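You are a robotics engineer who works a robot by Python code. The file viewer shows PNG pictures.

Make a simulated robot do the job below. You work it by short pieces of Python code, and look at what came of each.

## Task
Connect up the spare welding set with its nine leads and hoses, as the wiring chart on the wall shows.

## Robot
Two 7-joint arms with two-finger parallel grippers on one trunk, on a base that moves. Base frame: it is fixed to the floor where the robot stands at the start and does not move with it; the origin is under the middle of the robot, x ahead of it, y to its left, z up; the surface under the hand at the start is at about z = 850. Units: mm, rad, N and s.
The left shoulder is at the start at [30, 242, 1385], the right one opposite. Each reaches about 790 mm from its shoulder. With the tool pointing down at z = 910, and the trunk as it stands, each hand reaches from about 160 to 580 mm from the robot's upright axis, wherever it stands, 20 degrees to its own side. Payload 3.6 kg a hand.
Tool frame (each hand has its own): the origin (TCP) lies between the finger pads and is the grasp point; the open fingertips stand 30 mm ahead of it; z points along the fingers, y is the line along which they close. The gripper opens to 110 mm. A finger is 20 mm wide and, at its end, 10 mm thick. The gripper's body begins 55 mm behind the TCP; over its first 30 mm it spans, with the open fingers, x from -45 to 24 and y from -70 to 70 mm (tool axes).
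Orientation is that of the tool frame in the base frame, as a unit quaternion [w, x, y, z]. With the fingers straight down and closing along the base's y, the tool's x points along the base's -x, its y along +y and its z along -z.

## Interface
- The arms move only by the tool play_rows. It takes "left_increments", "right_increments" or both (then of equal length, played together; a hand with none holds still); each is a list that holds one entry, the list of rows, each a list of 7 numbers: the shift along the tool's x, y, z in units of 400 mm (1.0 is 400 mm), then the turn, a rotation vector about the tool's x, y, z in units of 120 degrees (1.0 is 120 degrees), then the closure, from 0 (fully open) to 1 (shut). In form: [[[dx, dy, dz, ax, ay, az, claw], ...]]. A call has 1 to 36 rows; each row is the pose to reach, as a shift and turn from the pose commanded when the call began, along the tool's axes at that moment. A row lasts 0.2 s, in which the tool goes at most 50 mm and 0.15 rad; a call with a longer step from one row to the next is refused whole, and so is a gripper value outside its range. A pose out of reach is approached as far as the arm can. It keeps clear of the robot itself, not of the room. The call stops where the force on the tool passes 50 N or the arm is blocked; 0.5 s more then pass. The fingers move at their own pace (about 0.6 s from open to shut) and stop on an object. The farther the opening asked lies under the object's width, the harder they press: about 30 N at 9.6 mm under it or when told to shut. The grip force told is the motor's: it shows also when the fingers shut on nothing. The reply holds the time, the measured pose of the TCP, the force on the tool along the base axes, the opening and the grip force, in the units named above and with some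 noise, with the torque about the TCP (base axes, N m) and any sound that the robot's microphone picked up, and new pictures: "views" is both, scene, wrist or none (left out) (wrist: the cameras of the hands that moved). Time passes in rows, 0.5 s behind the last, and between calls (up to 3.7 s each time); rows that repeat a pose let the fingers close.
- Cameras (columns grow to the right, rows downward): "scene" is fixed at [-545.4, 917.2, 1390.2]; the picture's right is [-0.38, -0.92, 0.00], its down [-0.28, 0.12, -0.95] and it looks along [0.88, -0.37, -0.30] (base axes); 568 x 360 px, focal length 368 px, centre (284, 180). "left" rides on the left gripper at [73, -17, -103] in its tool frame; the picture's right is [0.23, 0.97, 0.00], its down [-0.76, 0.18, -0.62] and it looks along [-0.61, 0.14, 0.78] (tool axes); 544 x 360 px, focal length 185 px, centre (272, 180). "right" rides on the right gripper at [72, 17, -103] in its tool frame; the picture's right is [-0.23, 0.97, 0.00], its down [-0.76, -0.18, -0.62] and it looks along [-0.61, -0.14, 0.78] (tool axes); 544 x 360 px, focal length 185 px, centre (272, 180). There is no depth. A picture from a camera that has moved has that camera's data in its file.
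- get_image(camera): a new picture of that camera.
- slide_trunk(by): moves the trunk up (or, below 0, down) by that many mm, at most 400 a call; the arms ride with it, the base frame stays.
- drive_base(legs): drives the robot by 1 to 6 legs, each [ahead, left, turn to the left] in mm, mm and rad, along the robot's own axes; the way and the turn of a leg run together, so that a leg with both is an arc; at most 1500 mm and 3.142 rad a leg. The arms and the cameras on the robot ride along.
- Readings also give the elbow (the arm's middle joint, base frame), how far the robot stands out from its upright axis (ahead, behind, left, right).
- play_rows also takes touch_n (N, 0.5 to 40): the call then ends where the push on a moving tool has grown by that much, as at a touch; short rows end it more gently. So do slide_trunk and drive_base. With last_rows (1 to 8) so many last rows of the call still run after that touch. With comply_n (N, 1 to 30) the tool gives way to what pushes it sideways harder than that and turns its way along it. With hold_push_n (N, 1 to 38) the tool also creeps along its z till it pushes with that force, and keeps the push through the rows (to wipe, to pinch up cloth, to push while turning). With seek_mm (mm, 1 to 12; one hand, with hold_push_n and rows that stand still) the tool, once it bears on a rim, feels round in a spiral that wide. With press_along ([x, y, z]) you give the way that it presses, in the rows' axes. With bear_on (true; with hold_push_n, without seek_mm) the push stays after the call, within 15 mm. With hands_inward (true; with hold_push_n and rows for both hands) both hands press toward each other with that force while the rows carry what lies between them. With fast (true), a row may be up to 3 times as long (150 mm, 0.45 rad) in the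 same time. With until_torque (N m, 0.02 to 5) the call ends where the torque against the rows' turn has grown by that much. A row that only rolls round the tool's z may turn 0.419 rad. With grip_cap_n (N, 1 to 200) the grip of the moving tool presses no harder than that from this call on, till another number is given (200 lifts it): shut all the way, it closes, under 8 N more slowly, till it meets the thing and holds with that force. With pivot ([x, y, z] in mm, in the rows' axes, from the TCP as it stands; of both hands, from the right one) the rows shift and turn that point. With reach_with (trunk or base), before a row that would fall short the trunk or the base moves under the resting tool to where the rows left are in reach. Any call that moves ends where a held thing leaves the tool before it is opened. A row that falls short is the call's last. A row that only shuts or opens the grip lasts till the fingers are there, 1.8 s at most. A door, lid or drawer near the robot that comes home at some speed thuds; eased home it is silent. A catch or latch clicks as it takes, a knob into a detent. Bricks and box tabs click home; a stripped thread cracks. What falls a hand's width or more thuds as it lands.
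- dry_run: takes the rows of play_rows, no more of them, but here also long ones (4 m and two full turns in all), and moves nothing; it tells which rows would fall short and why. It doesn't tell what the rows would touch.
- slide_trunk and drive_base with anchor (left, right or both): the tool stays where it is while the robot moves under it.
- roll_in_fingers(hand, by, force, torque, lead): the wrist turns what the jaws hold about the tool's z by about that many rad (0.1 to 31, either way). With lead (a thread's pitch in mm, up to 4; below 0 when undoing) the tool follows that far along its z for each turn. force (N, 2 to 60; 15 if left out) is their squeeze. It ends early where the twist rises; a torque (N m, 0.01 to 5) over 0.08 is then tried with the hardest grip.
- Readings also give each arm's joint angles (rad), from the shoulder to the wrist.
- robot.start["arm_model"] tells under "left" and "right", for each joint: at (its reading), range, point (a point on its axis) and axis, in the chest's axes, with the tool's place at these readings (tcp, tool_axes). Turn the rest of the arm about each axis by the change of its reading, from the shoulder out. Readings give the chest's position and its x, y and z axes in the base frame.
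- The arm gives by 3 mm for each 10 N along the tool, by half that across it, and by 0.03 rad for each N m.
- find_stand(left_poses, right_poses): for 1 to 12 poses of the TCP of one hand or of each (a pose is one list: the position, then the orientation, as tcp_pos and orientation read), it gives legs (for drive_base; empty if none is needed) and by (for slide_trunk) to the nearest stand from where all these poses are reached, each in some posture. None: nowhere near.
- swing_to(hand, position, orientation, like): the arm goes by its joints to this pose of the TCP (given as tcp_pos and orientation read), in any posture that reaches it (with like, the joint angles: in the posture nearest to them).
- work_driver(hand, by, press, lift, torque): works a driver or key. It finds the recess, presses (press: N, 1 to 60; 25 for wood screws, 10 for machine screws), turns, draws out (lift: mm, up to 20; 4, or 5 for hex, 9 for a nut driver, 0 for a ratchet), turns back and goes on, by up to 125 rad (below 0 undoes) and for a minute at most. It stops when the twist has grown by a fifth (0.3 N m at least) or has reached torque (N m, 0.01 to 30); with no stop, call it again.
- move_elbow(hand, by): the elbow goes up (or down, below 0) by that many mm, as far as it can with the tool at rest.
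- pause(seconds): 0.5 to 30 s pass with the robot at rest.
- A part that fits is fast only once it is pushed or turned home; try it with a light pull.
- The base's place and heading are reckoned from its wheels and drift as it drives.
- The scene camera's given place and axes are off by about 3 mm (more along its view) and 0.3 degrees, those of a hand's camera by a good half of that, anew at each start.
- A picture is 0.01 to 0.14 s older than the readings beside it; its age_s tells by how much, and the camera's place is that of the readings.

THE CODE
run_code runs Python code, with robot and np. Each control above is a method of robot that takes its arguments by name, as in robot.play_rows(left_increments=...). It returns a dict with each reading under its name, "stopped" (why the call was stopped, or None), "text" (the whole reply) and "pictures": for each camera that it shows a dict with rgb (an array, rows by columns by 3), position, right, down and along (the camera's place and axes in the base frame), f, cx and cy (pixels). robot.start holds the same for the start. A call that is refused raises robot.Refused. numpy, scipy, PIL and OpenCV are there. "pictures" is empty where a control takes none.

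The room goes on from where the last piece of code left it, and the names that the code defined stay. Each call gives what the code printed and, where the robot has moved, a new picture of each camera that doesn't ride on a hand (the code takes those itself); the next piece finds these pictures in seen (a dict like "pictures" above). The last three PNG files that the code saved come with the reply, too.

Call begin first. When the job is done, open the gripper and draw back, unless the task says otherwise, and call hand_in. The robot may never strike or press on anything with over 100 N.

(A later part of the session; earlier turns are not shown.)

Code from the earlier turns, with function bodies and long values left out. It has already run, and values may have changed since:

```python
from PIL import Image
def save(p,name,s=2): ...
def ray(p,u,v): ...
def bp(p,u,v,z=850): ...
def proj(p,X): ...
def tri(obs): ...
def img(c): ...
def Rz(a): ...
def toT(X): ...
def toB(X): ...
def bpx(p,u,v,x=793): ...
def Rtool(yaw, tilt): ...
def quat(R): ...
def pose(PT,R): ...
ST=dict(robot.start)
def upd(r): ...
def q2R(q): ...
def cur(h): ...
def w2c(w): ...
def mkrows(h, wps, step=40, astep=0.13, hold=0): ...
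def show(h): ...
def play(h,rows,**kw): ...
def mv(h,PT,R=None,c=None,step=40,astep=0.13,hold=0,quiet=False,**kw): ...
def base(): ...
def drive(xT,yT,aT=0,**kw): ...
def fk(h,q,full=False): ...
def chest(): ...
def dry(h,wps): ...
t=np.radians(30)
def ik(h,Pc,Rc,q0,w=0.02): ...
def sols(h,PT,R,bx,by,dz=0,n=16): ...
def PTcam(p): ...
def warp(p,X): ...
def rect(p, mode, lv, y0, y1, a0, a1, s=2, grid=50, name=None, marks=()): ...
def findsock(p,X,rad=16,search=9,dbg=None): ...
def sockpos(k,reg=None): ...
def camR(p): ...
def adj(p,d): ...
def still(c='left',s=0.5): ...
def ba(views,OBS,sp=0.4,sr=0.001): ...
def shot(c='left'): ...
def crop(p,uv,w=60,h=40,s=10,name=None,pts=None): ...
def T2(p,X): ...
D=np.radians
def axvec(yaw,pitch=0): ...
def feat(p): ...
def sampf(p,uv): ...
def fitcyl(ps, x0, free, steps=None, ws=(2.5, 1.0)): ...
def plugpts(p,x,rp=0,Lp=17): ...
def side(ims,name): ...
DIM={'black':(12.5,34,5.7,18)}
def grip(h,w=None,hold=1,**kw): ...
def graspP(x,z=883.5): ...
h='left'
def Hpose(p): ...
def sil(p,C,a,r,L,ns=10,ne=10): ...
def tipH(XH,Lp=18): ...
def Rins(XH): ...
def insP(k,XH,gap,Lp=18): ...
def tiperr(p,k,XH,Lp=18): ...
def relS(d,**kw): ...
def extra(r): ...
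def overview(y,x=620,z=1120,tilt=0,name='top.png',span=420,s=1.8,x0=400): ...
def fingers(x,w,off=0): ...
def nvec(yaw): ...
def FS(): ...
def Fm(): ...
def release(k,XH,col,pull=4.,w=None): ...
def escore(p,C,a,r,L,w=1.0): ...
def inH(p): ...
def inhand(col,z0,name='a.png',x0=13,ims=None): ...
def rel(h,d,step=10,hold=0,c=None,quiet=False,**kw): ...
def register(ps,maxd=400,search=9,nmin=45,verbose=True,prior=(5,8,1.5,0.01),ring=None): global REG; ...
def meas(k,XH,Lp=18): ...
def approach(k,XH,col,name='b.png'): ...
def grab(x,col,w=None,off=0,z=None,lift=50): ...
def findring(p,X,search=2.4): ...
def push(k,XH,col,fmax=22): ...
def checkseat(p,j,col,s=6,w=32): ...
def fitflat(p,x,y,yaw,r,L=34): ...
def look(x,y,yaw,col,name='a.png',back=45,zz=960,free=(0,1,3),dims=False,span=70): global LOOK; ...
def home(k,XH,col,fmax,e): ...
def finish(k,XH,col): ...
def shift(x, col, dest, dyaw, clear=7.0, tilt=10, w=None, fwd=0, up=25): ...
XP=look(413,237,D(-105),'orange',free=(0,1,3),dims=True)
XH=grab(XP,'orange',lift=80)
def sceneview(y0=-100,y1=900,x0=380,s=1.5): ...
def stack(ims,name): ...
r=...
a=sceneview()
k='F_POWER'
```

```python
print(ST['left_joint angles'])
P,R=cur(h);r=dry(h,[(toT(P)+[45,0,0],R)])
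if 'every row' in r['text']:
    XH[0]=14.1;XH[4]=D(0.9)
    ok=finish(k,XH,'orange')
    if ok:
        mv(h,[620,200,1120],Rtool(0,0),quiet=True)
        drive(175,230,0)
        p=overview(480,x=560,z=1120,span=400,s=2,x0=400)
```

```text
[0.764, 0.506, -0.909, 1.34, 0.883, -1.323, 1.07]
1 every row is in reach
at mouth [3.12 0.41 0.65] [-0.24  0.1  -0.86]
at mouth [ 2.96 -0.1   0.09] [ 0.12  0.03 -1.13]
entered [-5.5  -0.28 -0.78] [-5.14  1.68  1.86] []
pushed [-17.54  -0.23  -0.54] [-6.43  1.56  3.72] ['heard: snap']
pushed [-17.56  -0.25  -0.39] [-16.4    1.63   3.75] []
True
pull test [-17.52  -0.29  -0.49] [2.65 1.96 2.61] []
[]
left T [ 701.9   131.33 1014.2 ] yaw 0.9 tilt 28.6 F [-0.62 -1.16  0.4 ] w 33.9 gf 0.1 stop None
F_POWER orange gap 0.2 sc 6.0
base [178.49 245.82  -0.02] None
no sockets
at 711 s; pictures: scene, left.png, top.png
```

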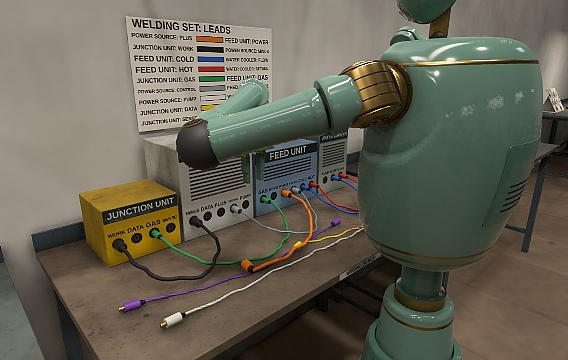

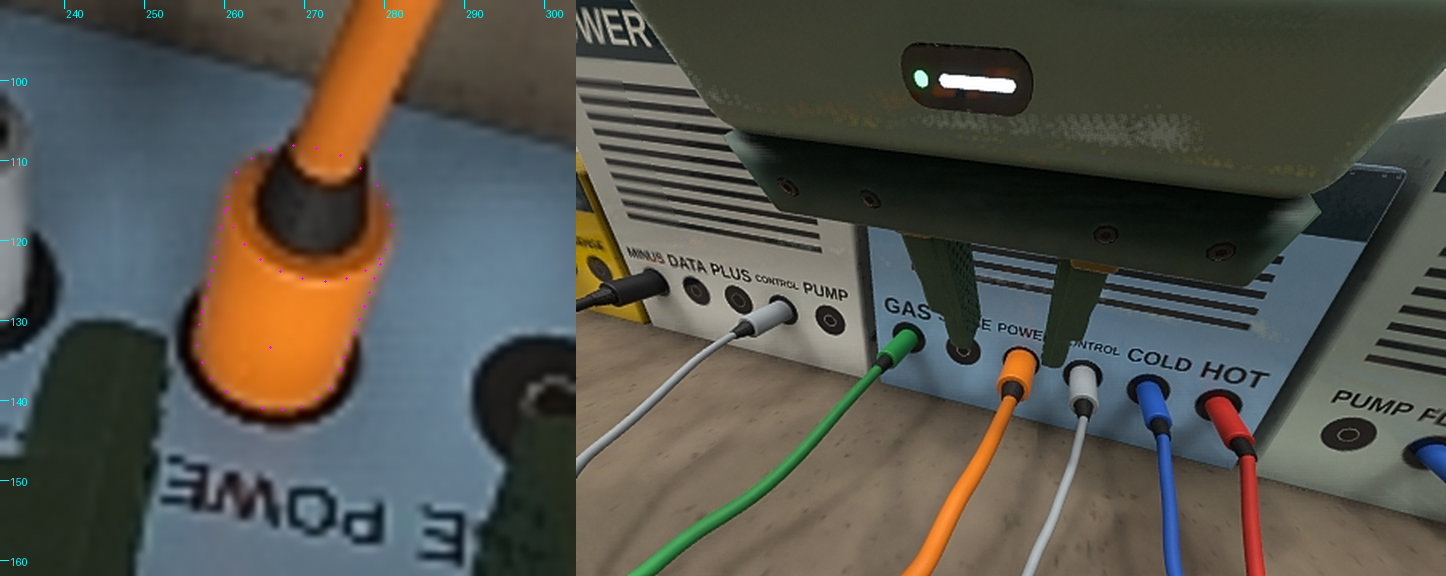

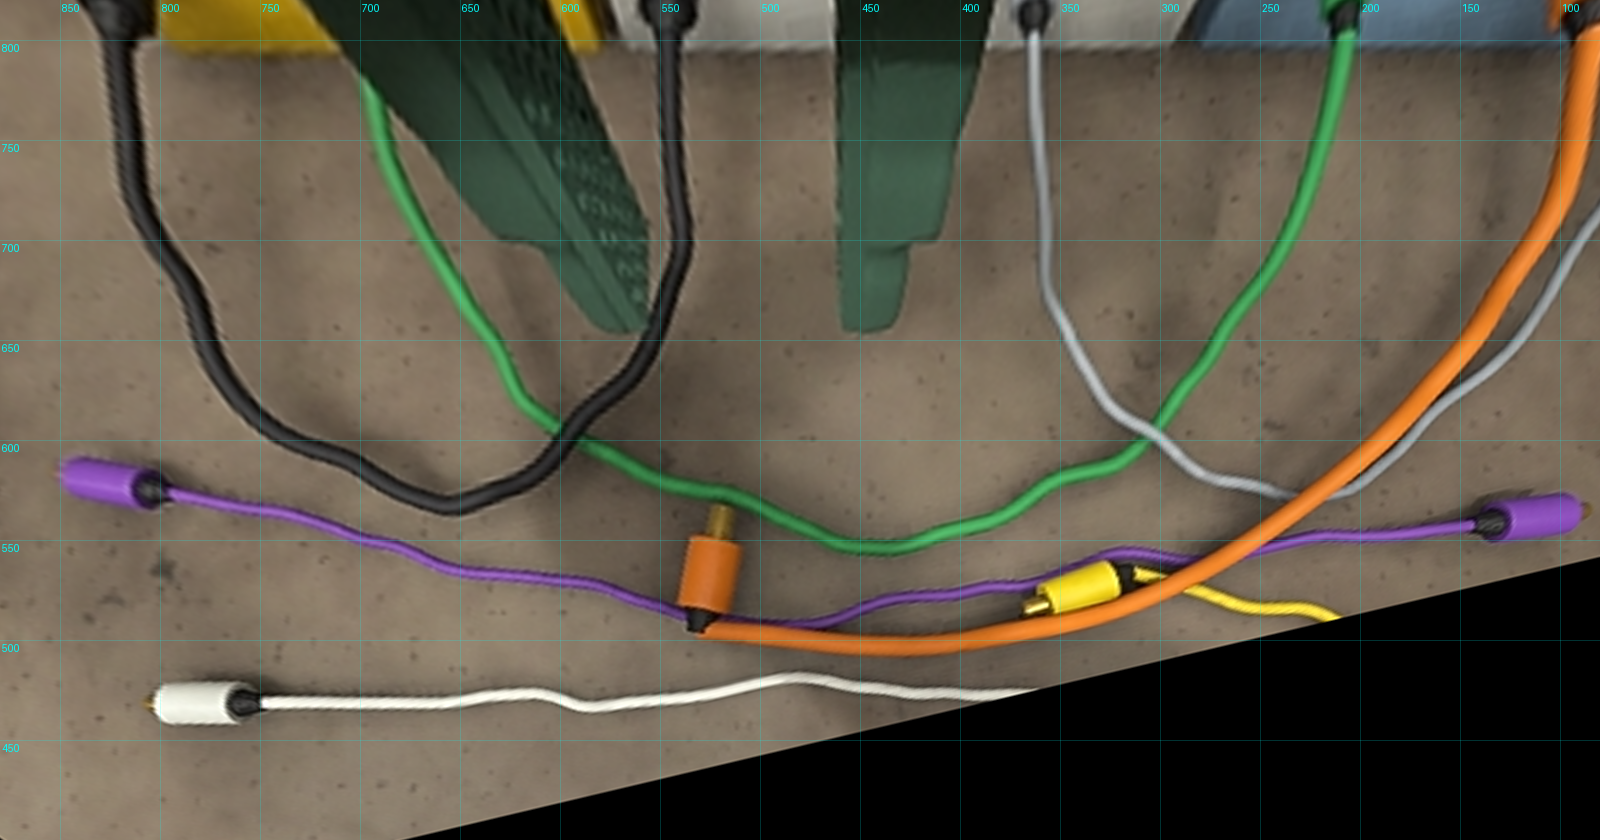

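```python
XP=look(533,524,D(-11),'orange',free=(0,1,2,3,4))
```

```text
plug [533.71 525.07 861.52] yaw,pitch [-11.56   1.5 ] r,L [12.5 34. ] sc 5.03 flat fit [533.68 524.66 862.5 ] -10.9 q [0.019, 1.08, -0.698, 2.185, 0.658, -1.159, 1.178]
at 715 s; pictures: scene, a.png
```

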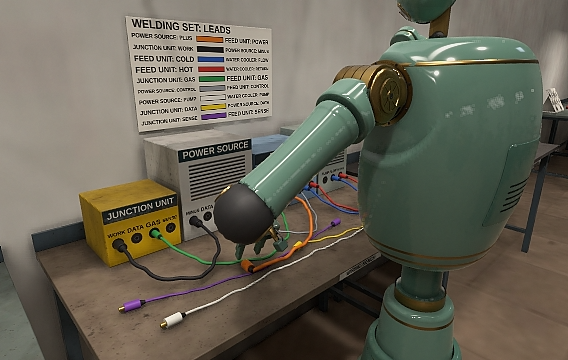

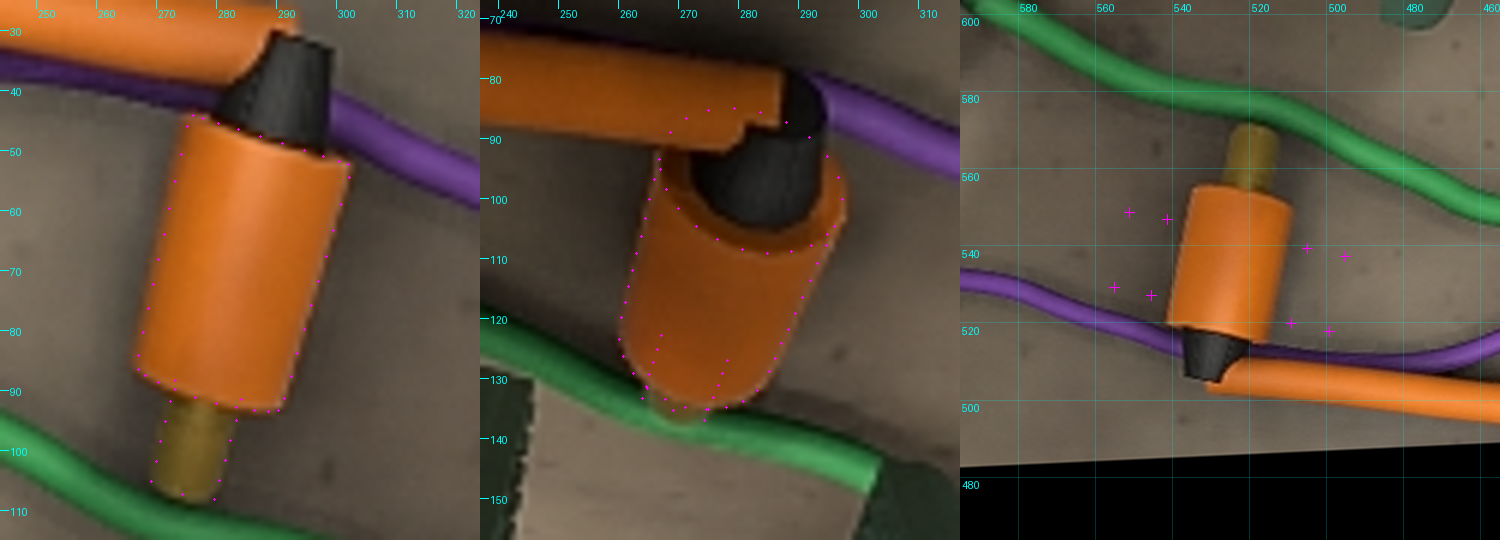

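```python
XP[2]=862.5;XP[4]=0;XP[:3]+=0.8*axvec(XP[3])
XH=grab(XP,'orange',w=35,lift=80)
if XH is not None:
    k='P_PLUS'
    mv(h,[640,440,985],Rtool(D(-5),t),quiet=True,step=25)
    p=approach(k,XH,'orange',name='c.png')
```

```text
left T [519.3  528.79 883.1 ] yaw -11.7 tilt 30.2 F [-0.17 -0.79  1.8 ] w 24.5 gf 30.5 stop None
z 883.1 883.1 884.7
inhand [ 11.93   1.4  -21.11] 4.25 free [ 11.55   1.4  -21.11] pitch -2.0 4.38 w 24.5
left T [520.01 529.59 965.7 ] yaw -11.7 tilt 30.2 F [-0.36 -0.72 -0.4 ] w 24.5 gf 29.9 stop None
inhand [ 12.17   1.4  -21.11] 3.97 free [ 12.44   1.4  -21.11] pitch -0.6 3.99 w 24.5
REG [801.21   1.5  913.71] yaw 0.30 J_DATA:49(-0.2,-0.3) J_GAS:56(-0.1,-0.3) J_SENSE:72(-0.1,-0.2) P_MINUS:47(0.2,-0.3) P_PUMP:72(0.1,0.0) F_GAS:55(-0.1,0.0) F_SENSE:70(-0.2,0.1) [array([-0.05, -0.  ])]
REG [800.77   3.16 914.26] yaw 0.27 J_GAS:56(0.1,0.1) J_SENSE:72(-0.1,0.1) P_PUMP:72(-0.0,-0.0) F_GAS:56(0.0,-0.2) [array([ 0., -0.])]
ring [0. 0.] 7.0 37.7 tip [14.8   0.02 -0.45] [0.41 0.15]
left T [738.64 428.3  934.1 ] yaw 0.6 tilt 30.2 F [-1.59 -0.29 -1.3 ] w 24.5 gf 29.8 stop None
inhand now [ 12.63   1.4  -21.11] -0.8 4.26
at 727 s; pictures: scene, b.png, c.png
```

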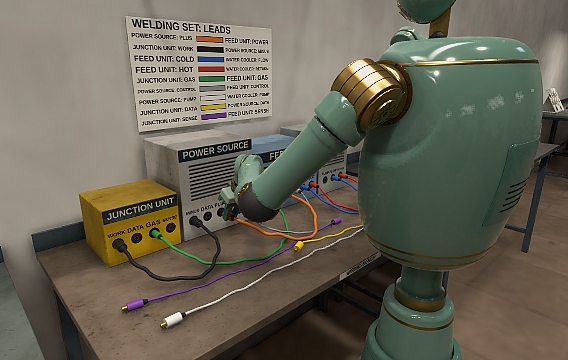

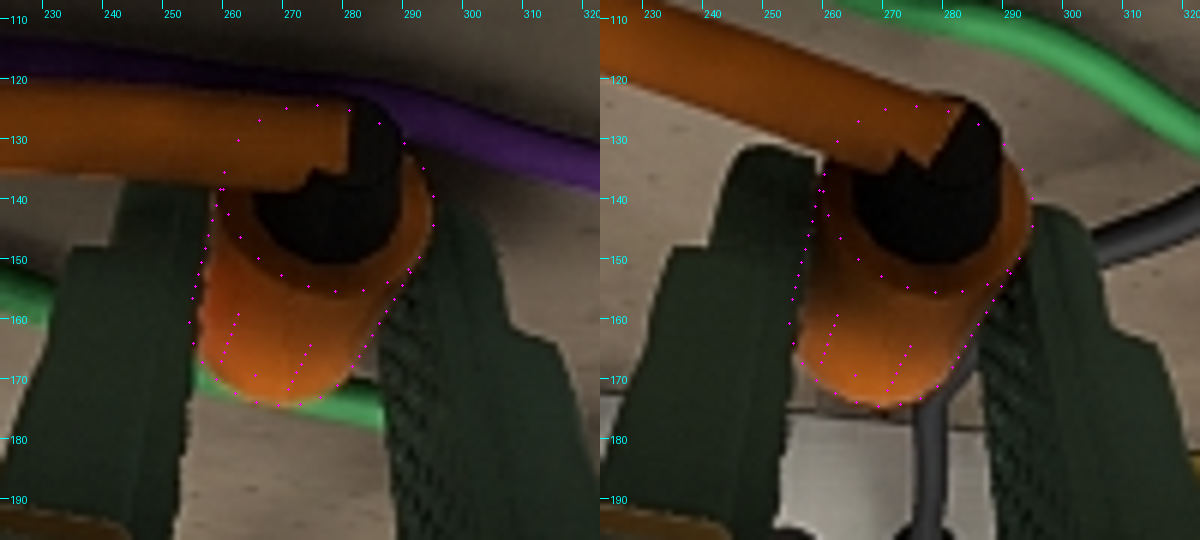

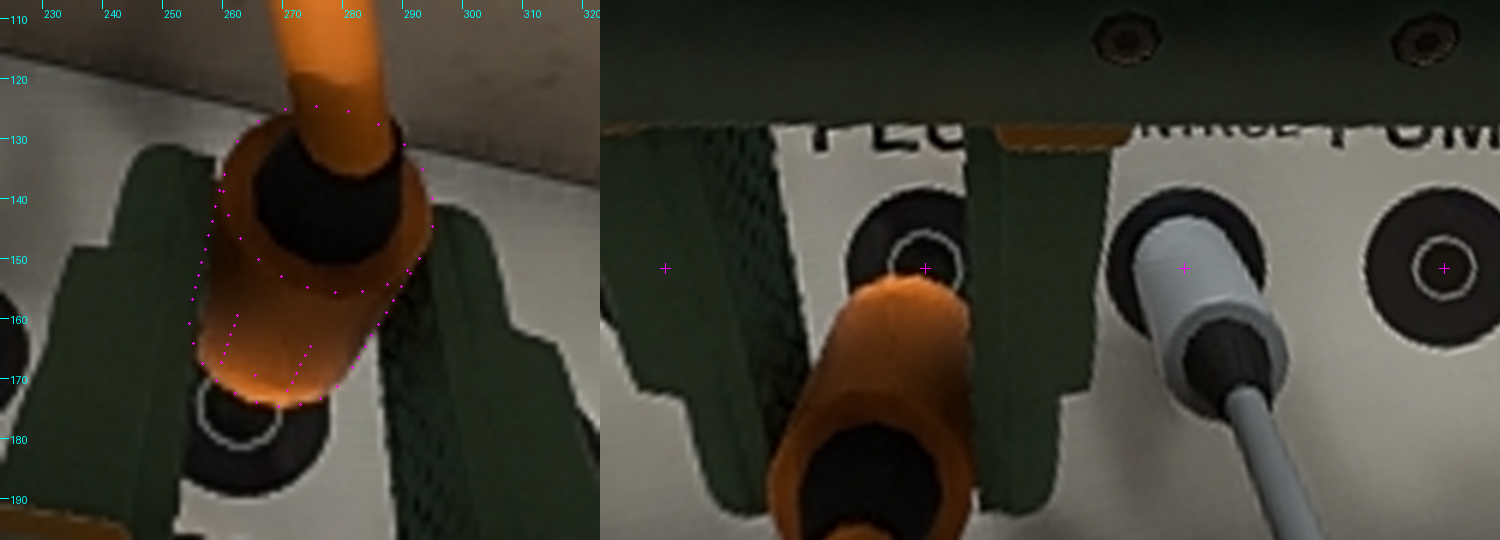

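```python
XH[0]=12.5;XH[4]=D(-0.5)
ok=finish(k,XH,'orange')
if ok:
    p=overview(420,x=560,z=1200,tilt=-8,span=560,s=1.4,x0=360)
```

```text
at mouth [ 3.   -1.28  0.61] [-0.41  0.22 -0.65]
at mouth [ 3.37 -0.09  0.05] [-0.21  0.01 -0.75]
entered [-7.2   0.21 -1.16] [-0.36  0.67  0.84] ['stopped in row 10 (left hand):']
pushed [-17.28   0.19  -0.94] [-21.67   1.31   2.98] ['heard: snap']
True
pull test [-17.1   -0.05  -1.15] [3.12 0.9  1.39] []
[]
left T [ 706.56  427.89 1016.8 ] yaw 0.4 tilt 30.6 F [ 0.36  0.72 -0.5 ] w 33.8 gf 0.0 stop None
P_PLUS orange gap -0.4 sc 5.7
no sockets
at 747 s; pictures: scene, left.png, top.png
```

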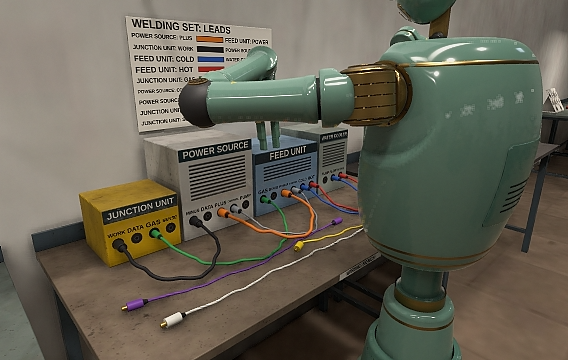

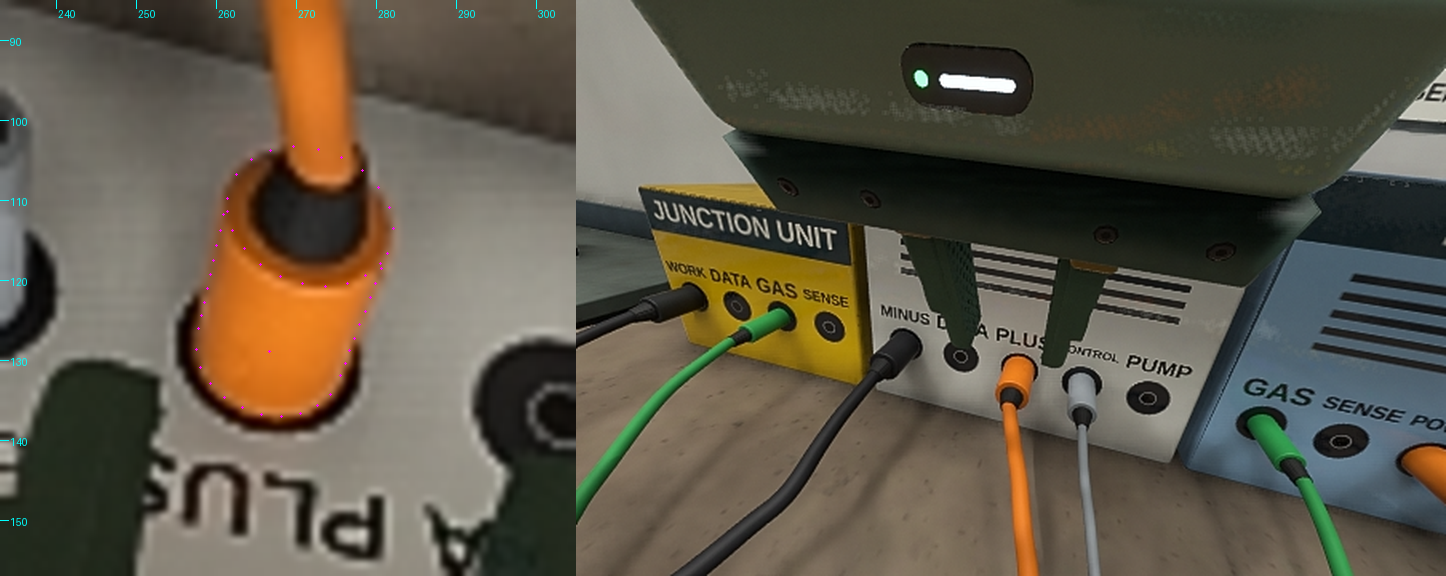

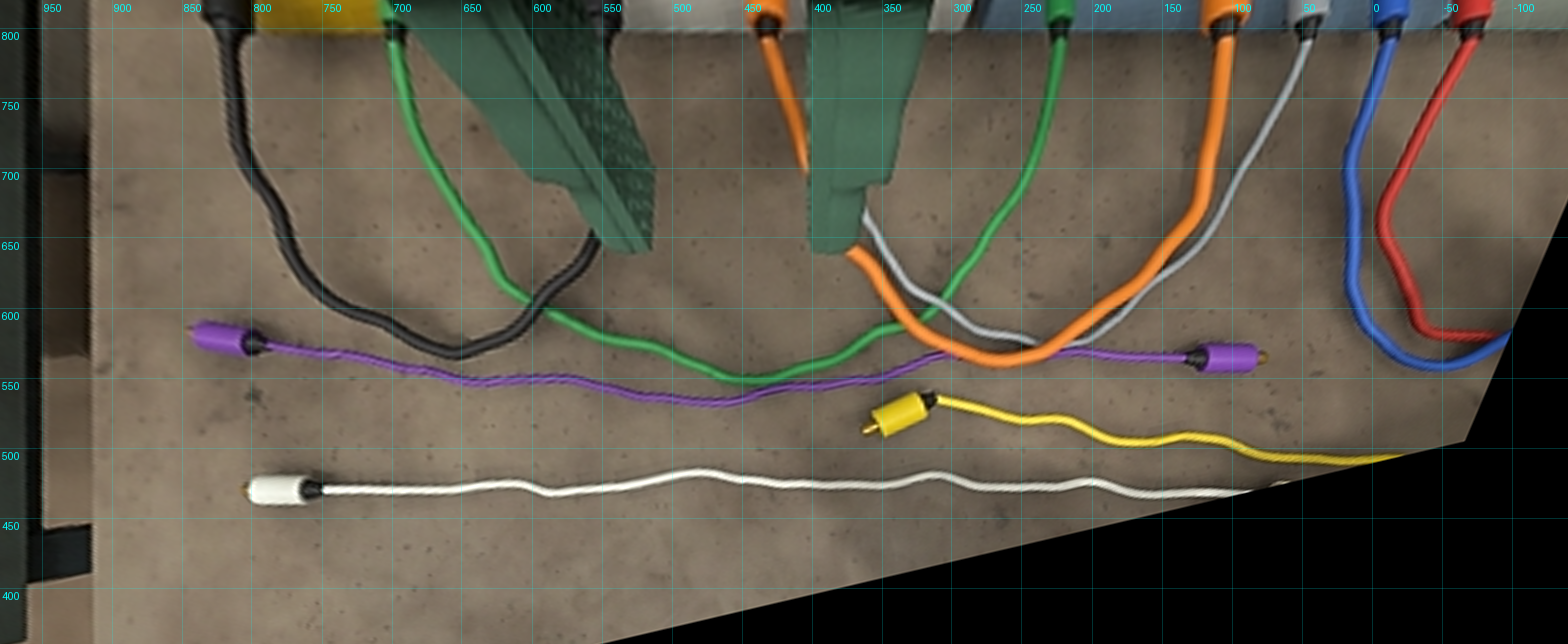

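```python
DIM['purple']=DIM['yellow']=DIM['white']=DIM['grey']
mv(h,[560,560,1120],Rtool(D(20),0),quiet=True)
drive(175,400,D(8))
XP=look(578,820,D(79),'purple')
```

```text
base [171.3  398.37   0.14] None
plug [577.2 818.8 860. ] yaw,pitch [80.13  0.  ] r,L [10. 34.] sc 5.13 flat fit [576.75 818.99 860.  ] 80.9 q [0.887, 0.777, -1.321, 1.599, 1.225, -1.932, 2.779]
at 755 s; pictures: scene, a.png
```

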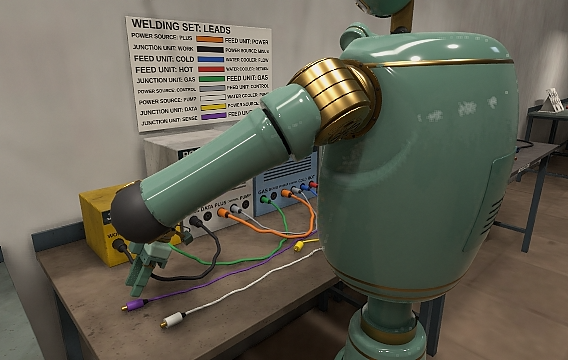

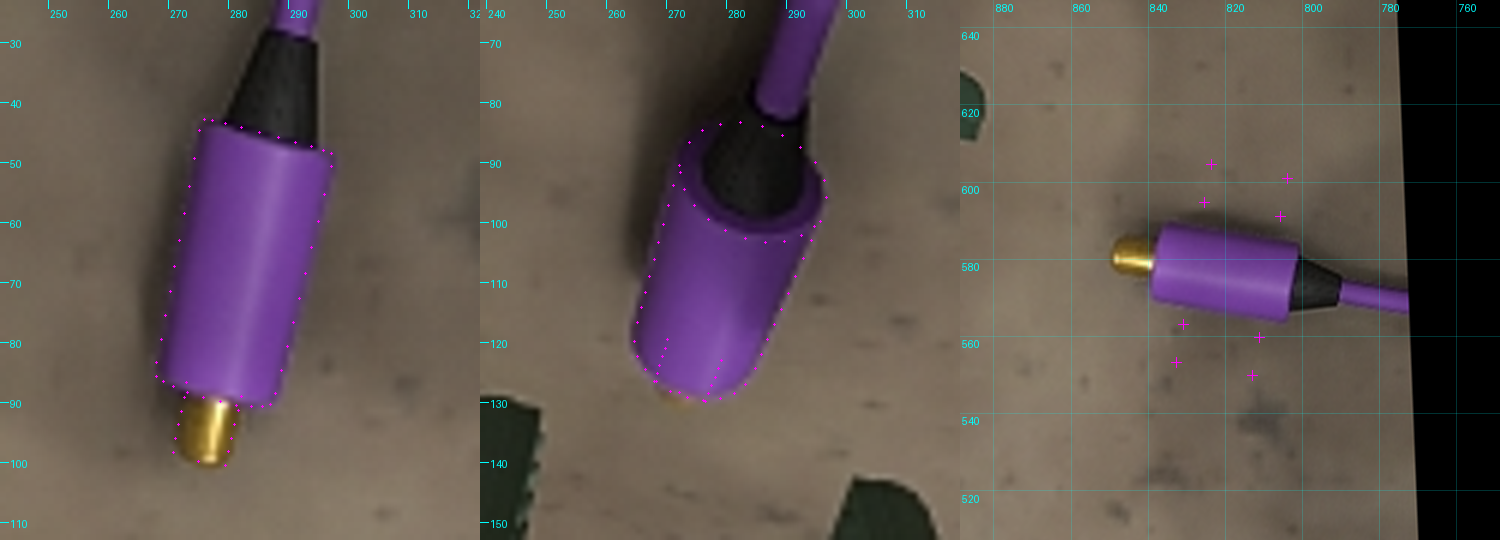

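```python
XH=grab(XP,'purple',lift=60)
if XH is not None:
    k='J_SENSE'
    mv(h,[560,760,1060],Rtool(D(55),t),quiet=True,step=25)
    r=upd(robot.drive_base(legs=[[0,0,float(D(-8))]],anchor='left'))
    mv(h,[650,640,1040],Rtool(D(10),t),quiet=True,step=25)
    p=approach(k,XH,'purple',name='c.png')
```

```text
left T [575.42 804.99 882.6 ] yaw 80.2 tilt 30.1 F [0.35 0.09 0.4 ] w 19.4 gf 29.8 stop None
z 883.3 882.6 882.0
inhand [ 12.87   1.4  -22.73] 4.16 free [ 12.91   1.4  -22.73] pitch 0.5 4.17 w 19.4
left T [575.68 803.63 943.5 ] yaw 80.2 tilt 30.1 F [-0.18 -1.42 -0.6 ] w 19.4 gf 29.9 stop None
inhand [ 12.61   1.4  -22.73] 4.78 free [ 12.82   1.4  -22.73] pitch 0.5 4.80 w 19.4
REG [800.1    5.22 913.08] yaw 0.25 J_DATA:72(-0.0,0.1) P_MINUS:48(-0.3,-0.1) P_DATA:72(0.0,-0.0) [array([-0.,  0.])]
REG [802.26   5.1  914.46] yaw 0.26 J_WORK:46(-0.1,-0.3) J_DATA:72(-0.2,-0.1) P_DATA:72(-0.1,-0.1) [array([-0.03, -0.09])]
ring [0. 0.] 5.75 37.2 tip [14.92  1.41  0.66] [-0.06 -0.03]
left T [743.87 612.63 937.  ] yaw 0.2 tilt 29.9 F [ 0.73 -0.05  0.  ] w 19.4 gf 30.0 stop None
inhand now [ 13.09   1.4  -22.73] 0.9 3.93
at 770 s; pictures: scene, b.png, c.png
```

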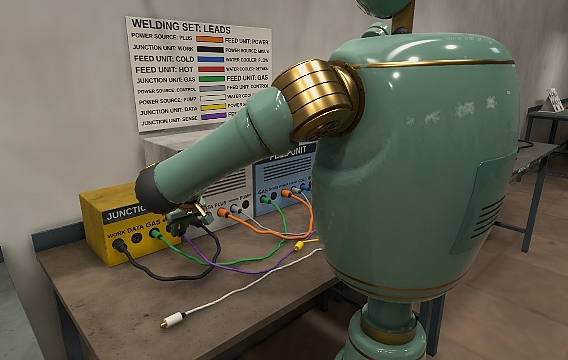

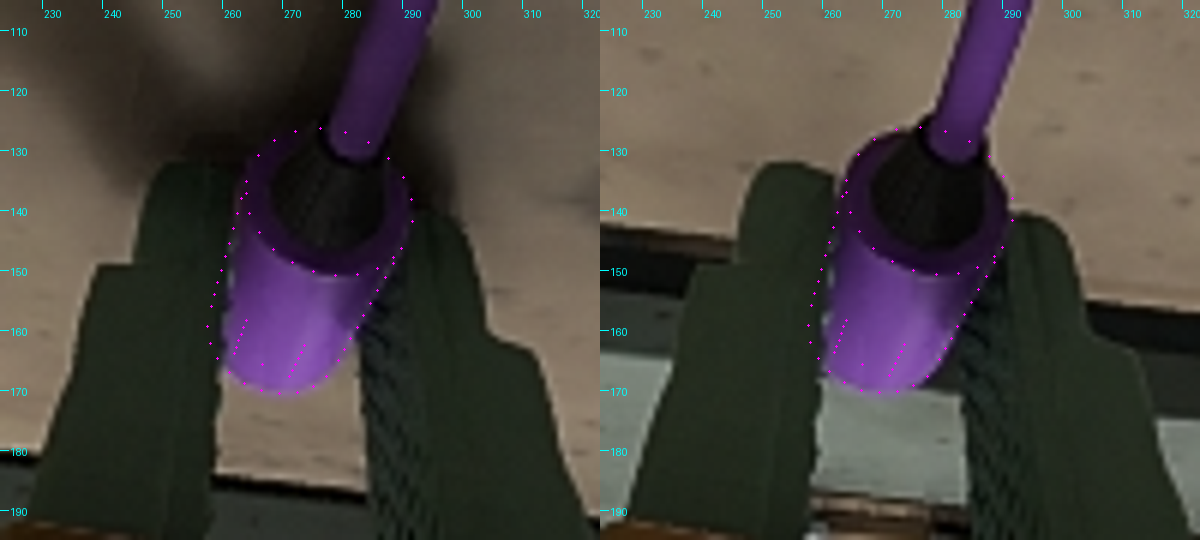

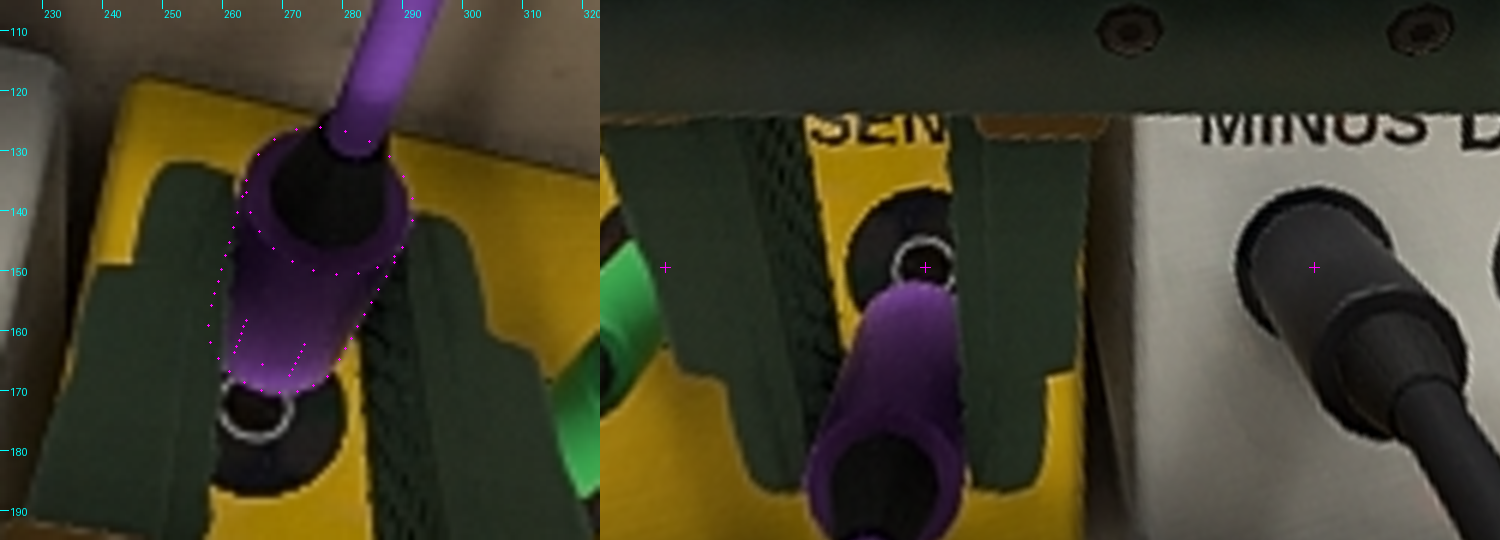

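```python
XH[0]=12.9;XH[4]=D(0.6)
ok=finish(k,XH,'purple')
if ok:
    mv(h,[600,610,1120],Rtool(0,0),quiet=True)
    drive(175,-40,0)
    p=overview(170,x=560,z=1150,tilt=-5,span=450,s=1.75,x0=400)
```

```text
at mouth [ 3.95 -0.42  1.07] [ 0.05 -0.28 -0.06]
at mouth [3.79 0.44 0.12] [-0.07 -0.42 -0.12]
entered [-5.33 -0.05 -0.21] [-5.84  1.48  1.3 ] []
pushed [-11.42  -0.03  -0.4 ] [-23.15   2.42   3.43] ['heard: snap']
True
pull test [-11.35  -0.04  -0.81] [2.78 0.77 1.35] []
[]
left T [ 705.   614.3 1016.6] yaw 0.2 tilt 30.0 F [-0.07 -0.5  -0.3 ] w 29.2 gf 0.0 stop None
J_SENSE purple gap 0.4 sc 6.2
base [176.67 -53.23   0.01] None
no sockets
at 794 s; pictures: scene, left.png, top.png
```

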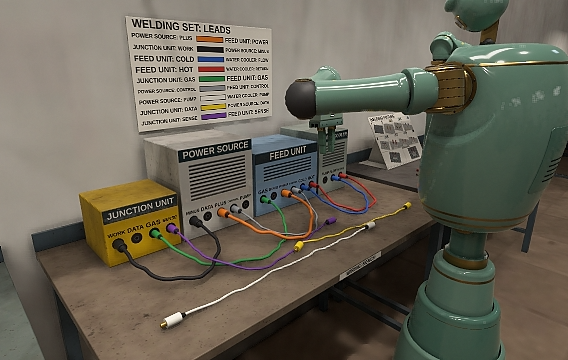

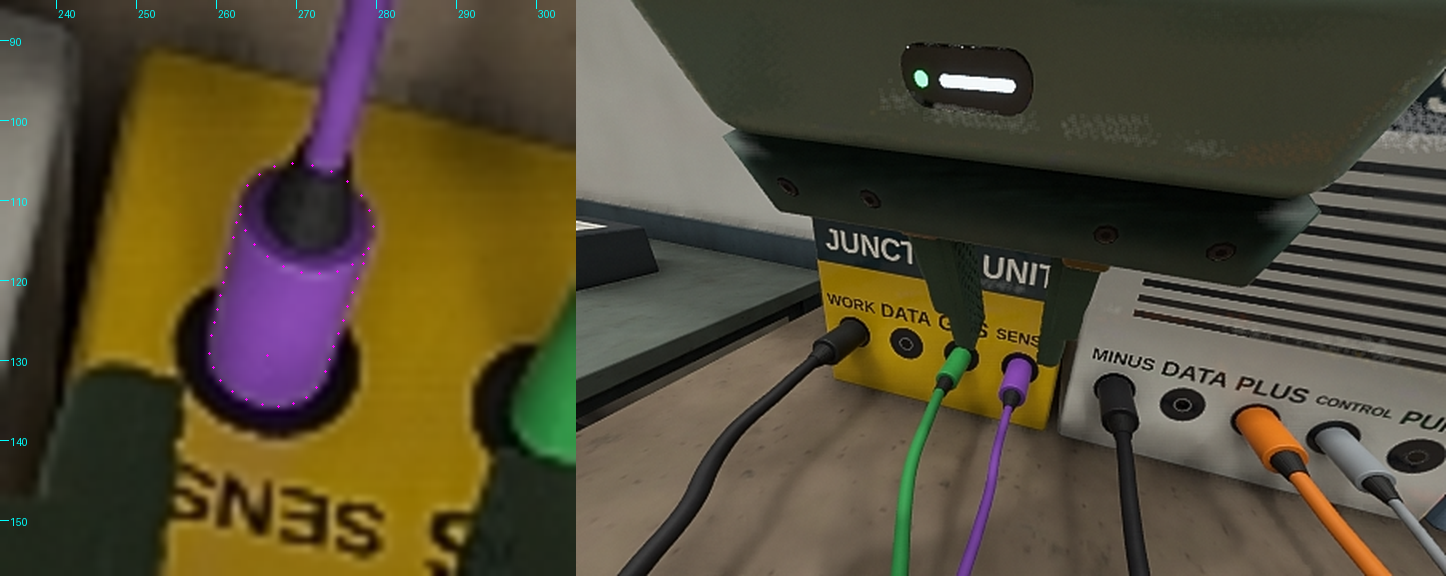

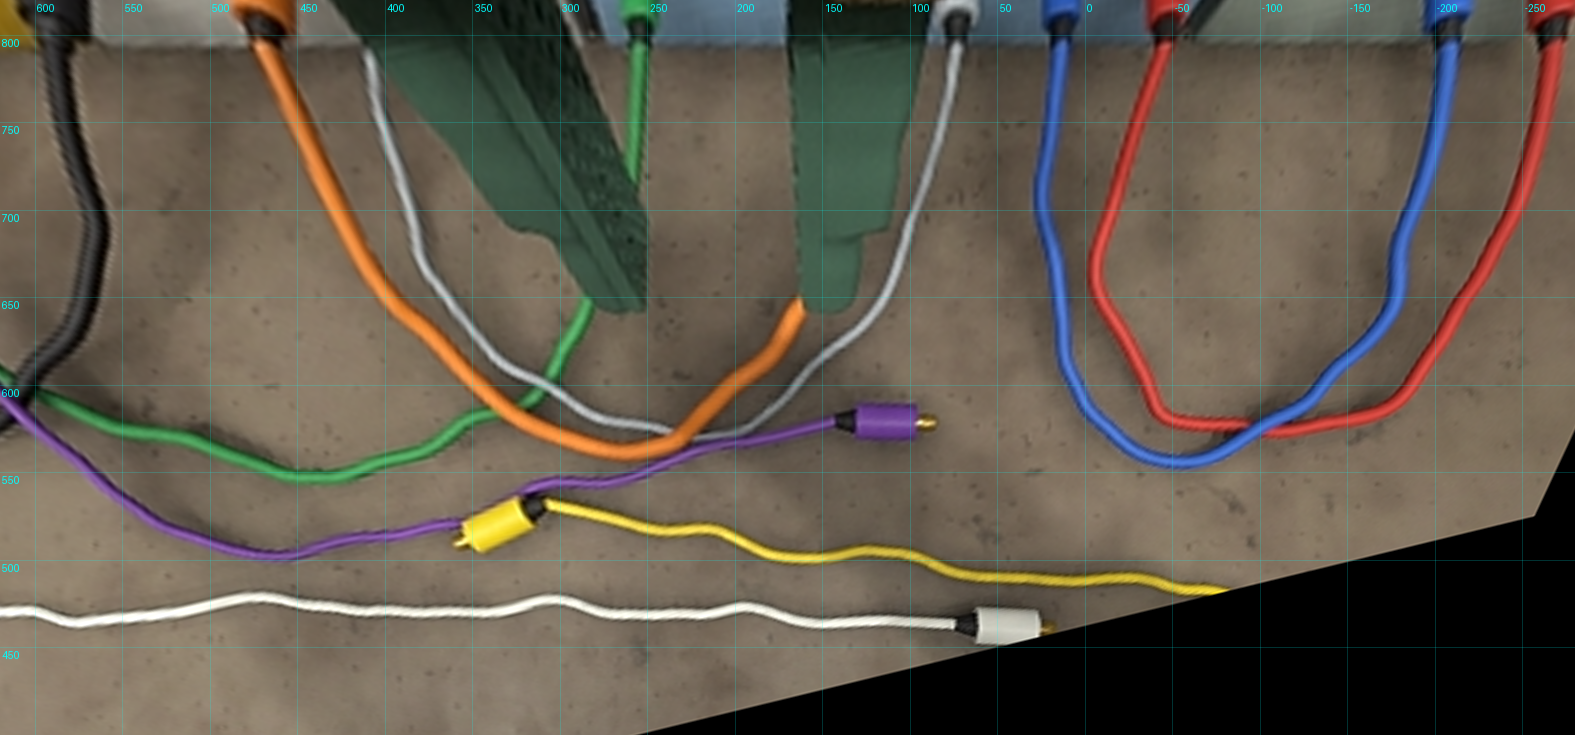

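```python
XP=look(579,114,D(-90),'purple')
XH=grab(XP,'purple',lift=90)
if XH is not None:
    k='F_SENSE'
    mv(h,[630,170,1010],Rtool(D(-35),t),quiet=True,step=25)
    mv(h,[660,186,990],Rtool(D(0),t),quiet=True,step=25)
    p=approach(k,XH,'purple',name='c.png')
```

```text
plug [578.24 111.58 860.  ] yaw,pitch [-91.78   0.  ] r,L [10. 34.] sc 5.08 flat fit [578.44 111.73 860.  ] -91.0 q [0.539, 0.733, -0.852, 1.682, 1.684, -1.431, -0.588]
left T [578.23 126.01 882.5 ] yaw -92.0 tilt 30.1 F [0.48 0.15 0.1 ] w 19.1 gf 30.3 stop None
z 882.2 882.5 883.2
inhand [ 12.87   1.4  -22.73] 4.00 free [ 12.9    1.4  -22.73] pitch 0.5 4.02 w 19.1
left T [576.48 125.57 972.1 ] yaw -91.8 tilt 30.0 F [-0.53  0.29 -1.  ] w 19.1 gf 30.2 stop None
inhand [ 13.11   1.4  -22.73] 4.45 free [ 13.1    1.4  -22.73] pitch 0.5 4.46 w 19.1
REG [797.71  -5.16 913.27] yaw 0.23 P_CONTROL:49(-0.2,-0.1) P_PUMP:72(0.0,-0.0) F_CONTROL:49(0.0,0.1) F_COLD:54(-0.0,-0.0) F_HOT:55(0.0,0.0) []
REG [798.    -3.38 913.54] yaw 0.25 P_CONTROL:50(-0.0,0.1) P_PUMP:72(0.0,0.0) F_CONTROL:49(-0.0,0.0) F_COLD:55(0.0,-0.1) [array([-0., -0.])]
ring [0. 0.] 5.75 30.8 tip [13.35 -0.04  1.39] [ 0.32 -0.07]
left T [742.75 185.29 935.2 ] yaw 0.5 tilt 30.1 F [-0.13 -0.38 -0.3 ] w 19.1 gf 30.1 stop None
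inhand now [ 14.39   1.4  -22.73] 0.8 3.84
at 814 s; pictures: scene, a.png, b.png, c.png
```

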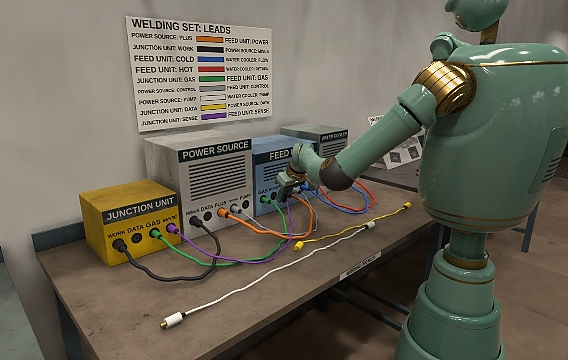

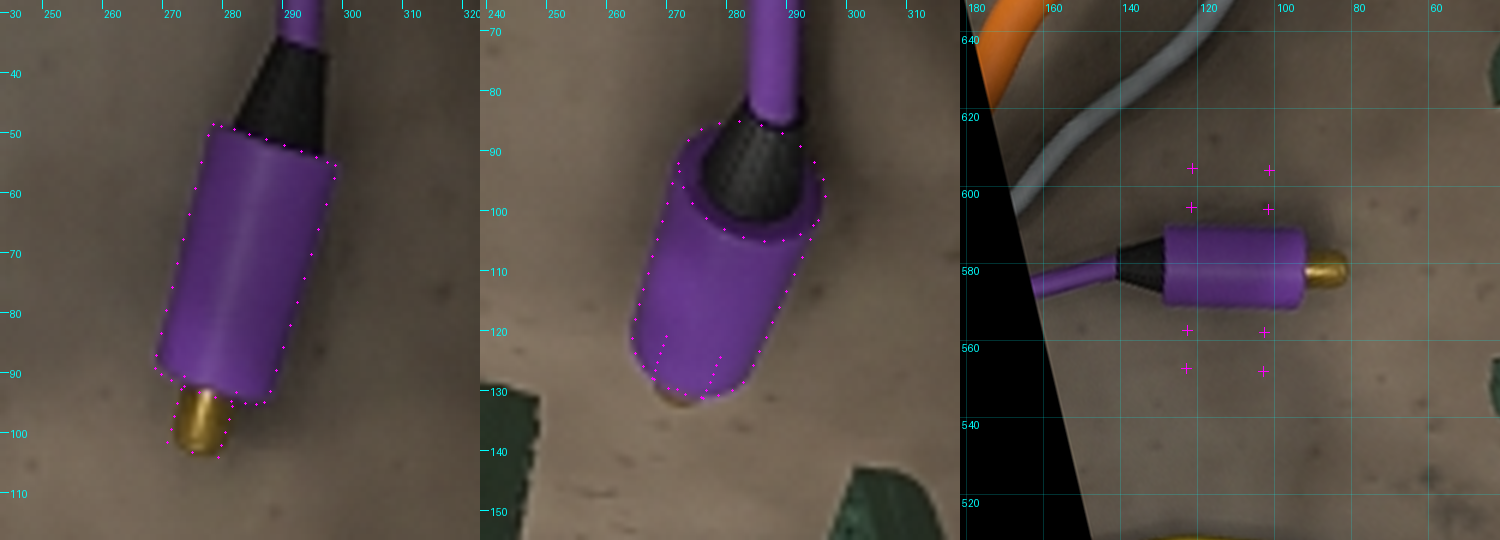

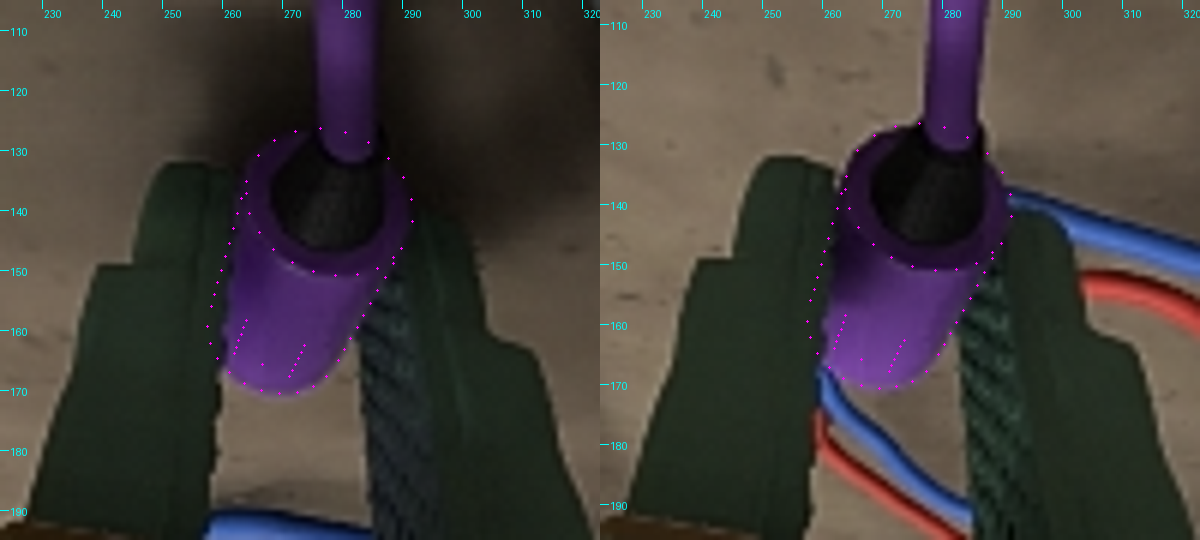

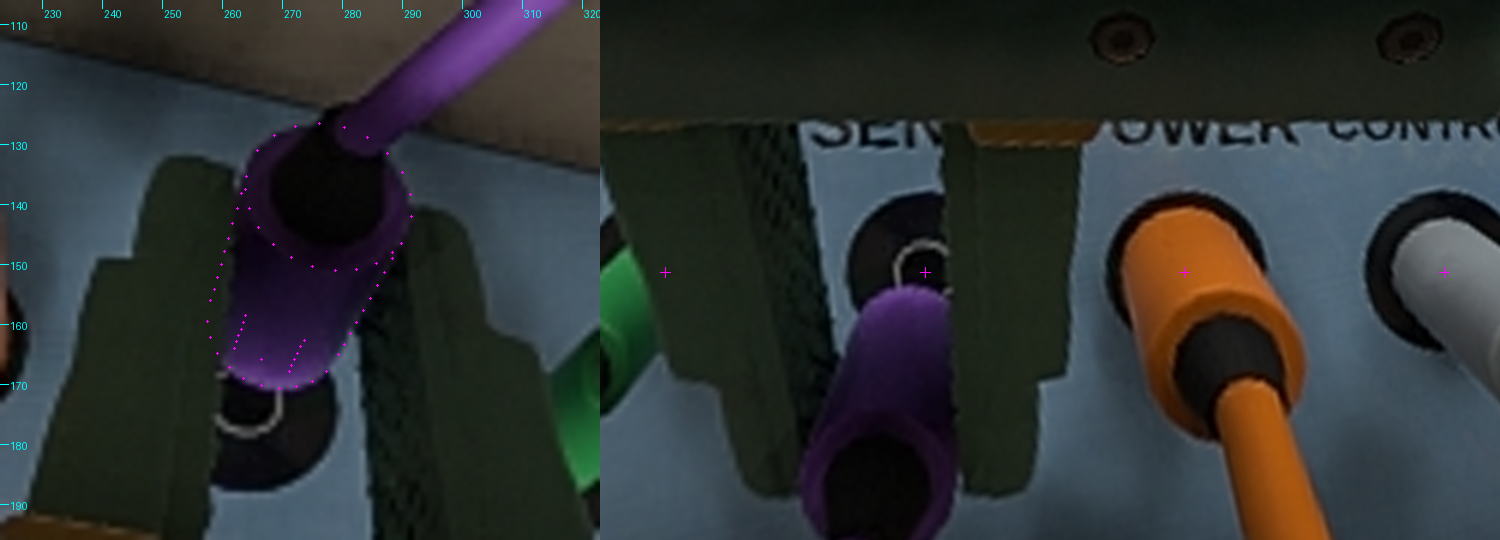

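```python
XH[0]=13.3;XH[4]=D(0.6)
ok=finish(k,XH,'purple')
if ok:
    p=overview(120,x=520,z=1180,tilt=-12,span=520,s=1.5,x0=350)
```

```text
at mouth [3.31 0.62 0.61] [ 0.05  0.23 -0.49]
at mouth [ 3.41 -0.07 -0.27] [-0.16 -0.25 -0.04]
entered [-5.72  0.18 -0.52] [-6.53  1.7   0.75] []
pushed [-11.24  -0.12  -0.55] [-21.12   2.49   3.2 ] ['heard: snap']
True
pull test [-11.19  -0.02  -0.89] [2.89 1.34 0.96] []
[]
left T [ 703.81  184.97 1016.7 ] yaw 0.6 tilt 29.9 F [-0.28  0.42  0.  ] w 29.1 gf 0.0 stop None
F_SENSE purple gap 0.4 sc 5.4
no sockets
at 834 s; pictures: scene, left.png, top.png
```

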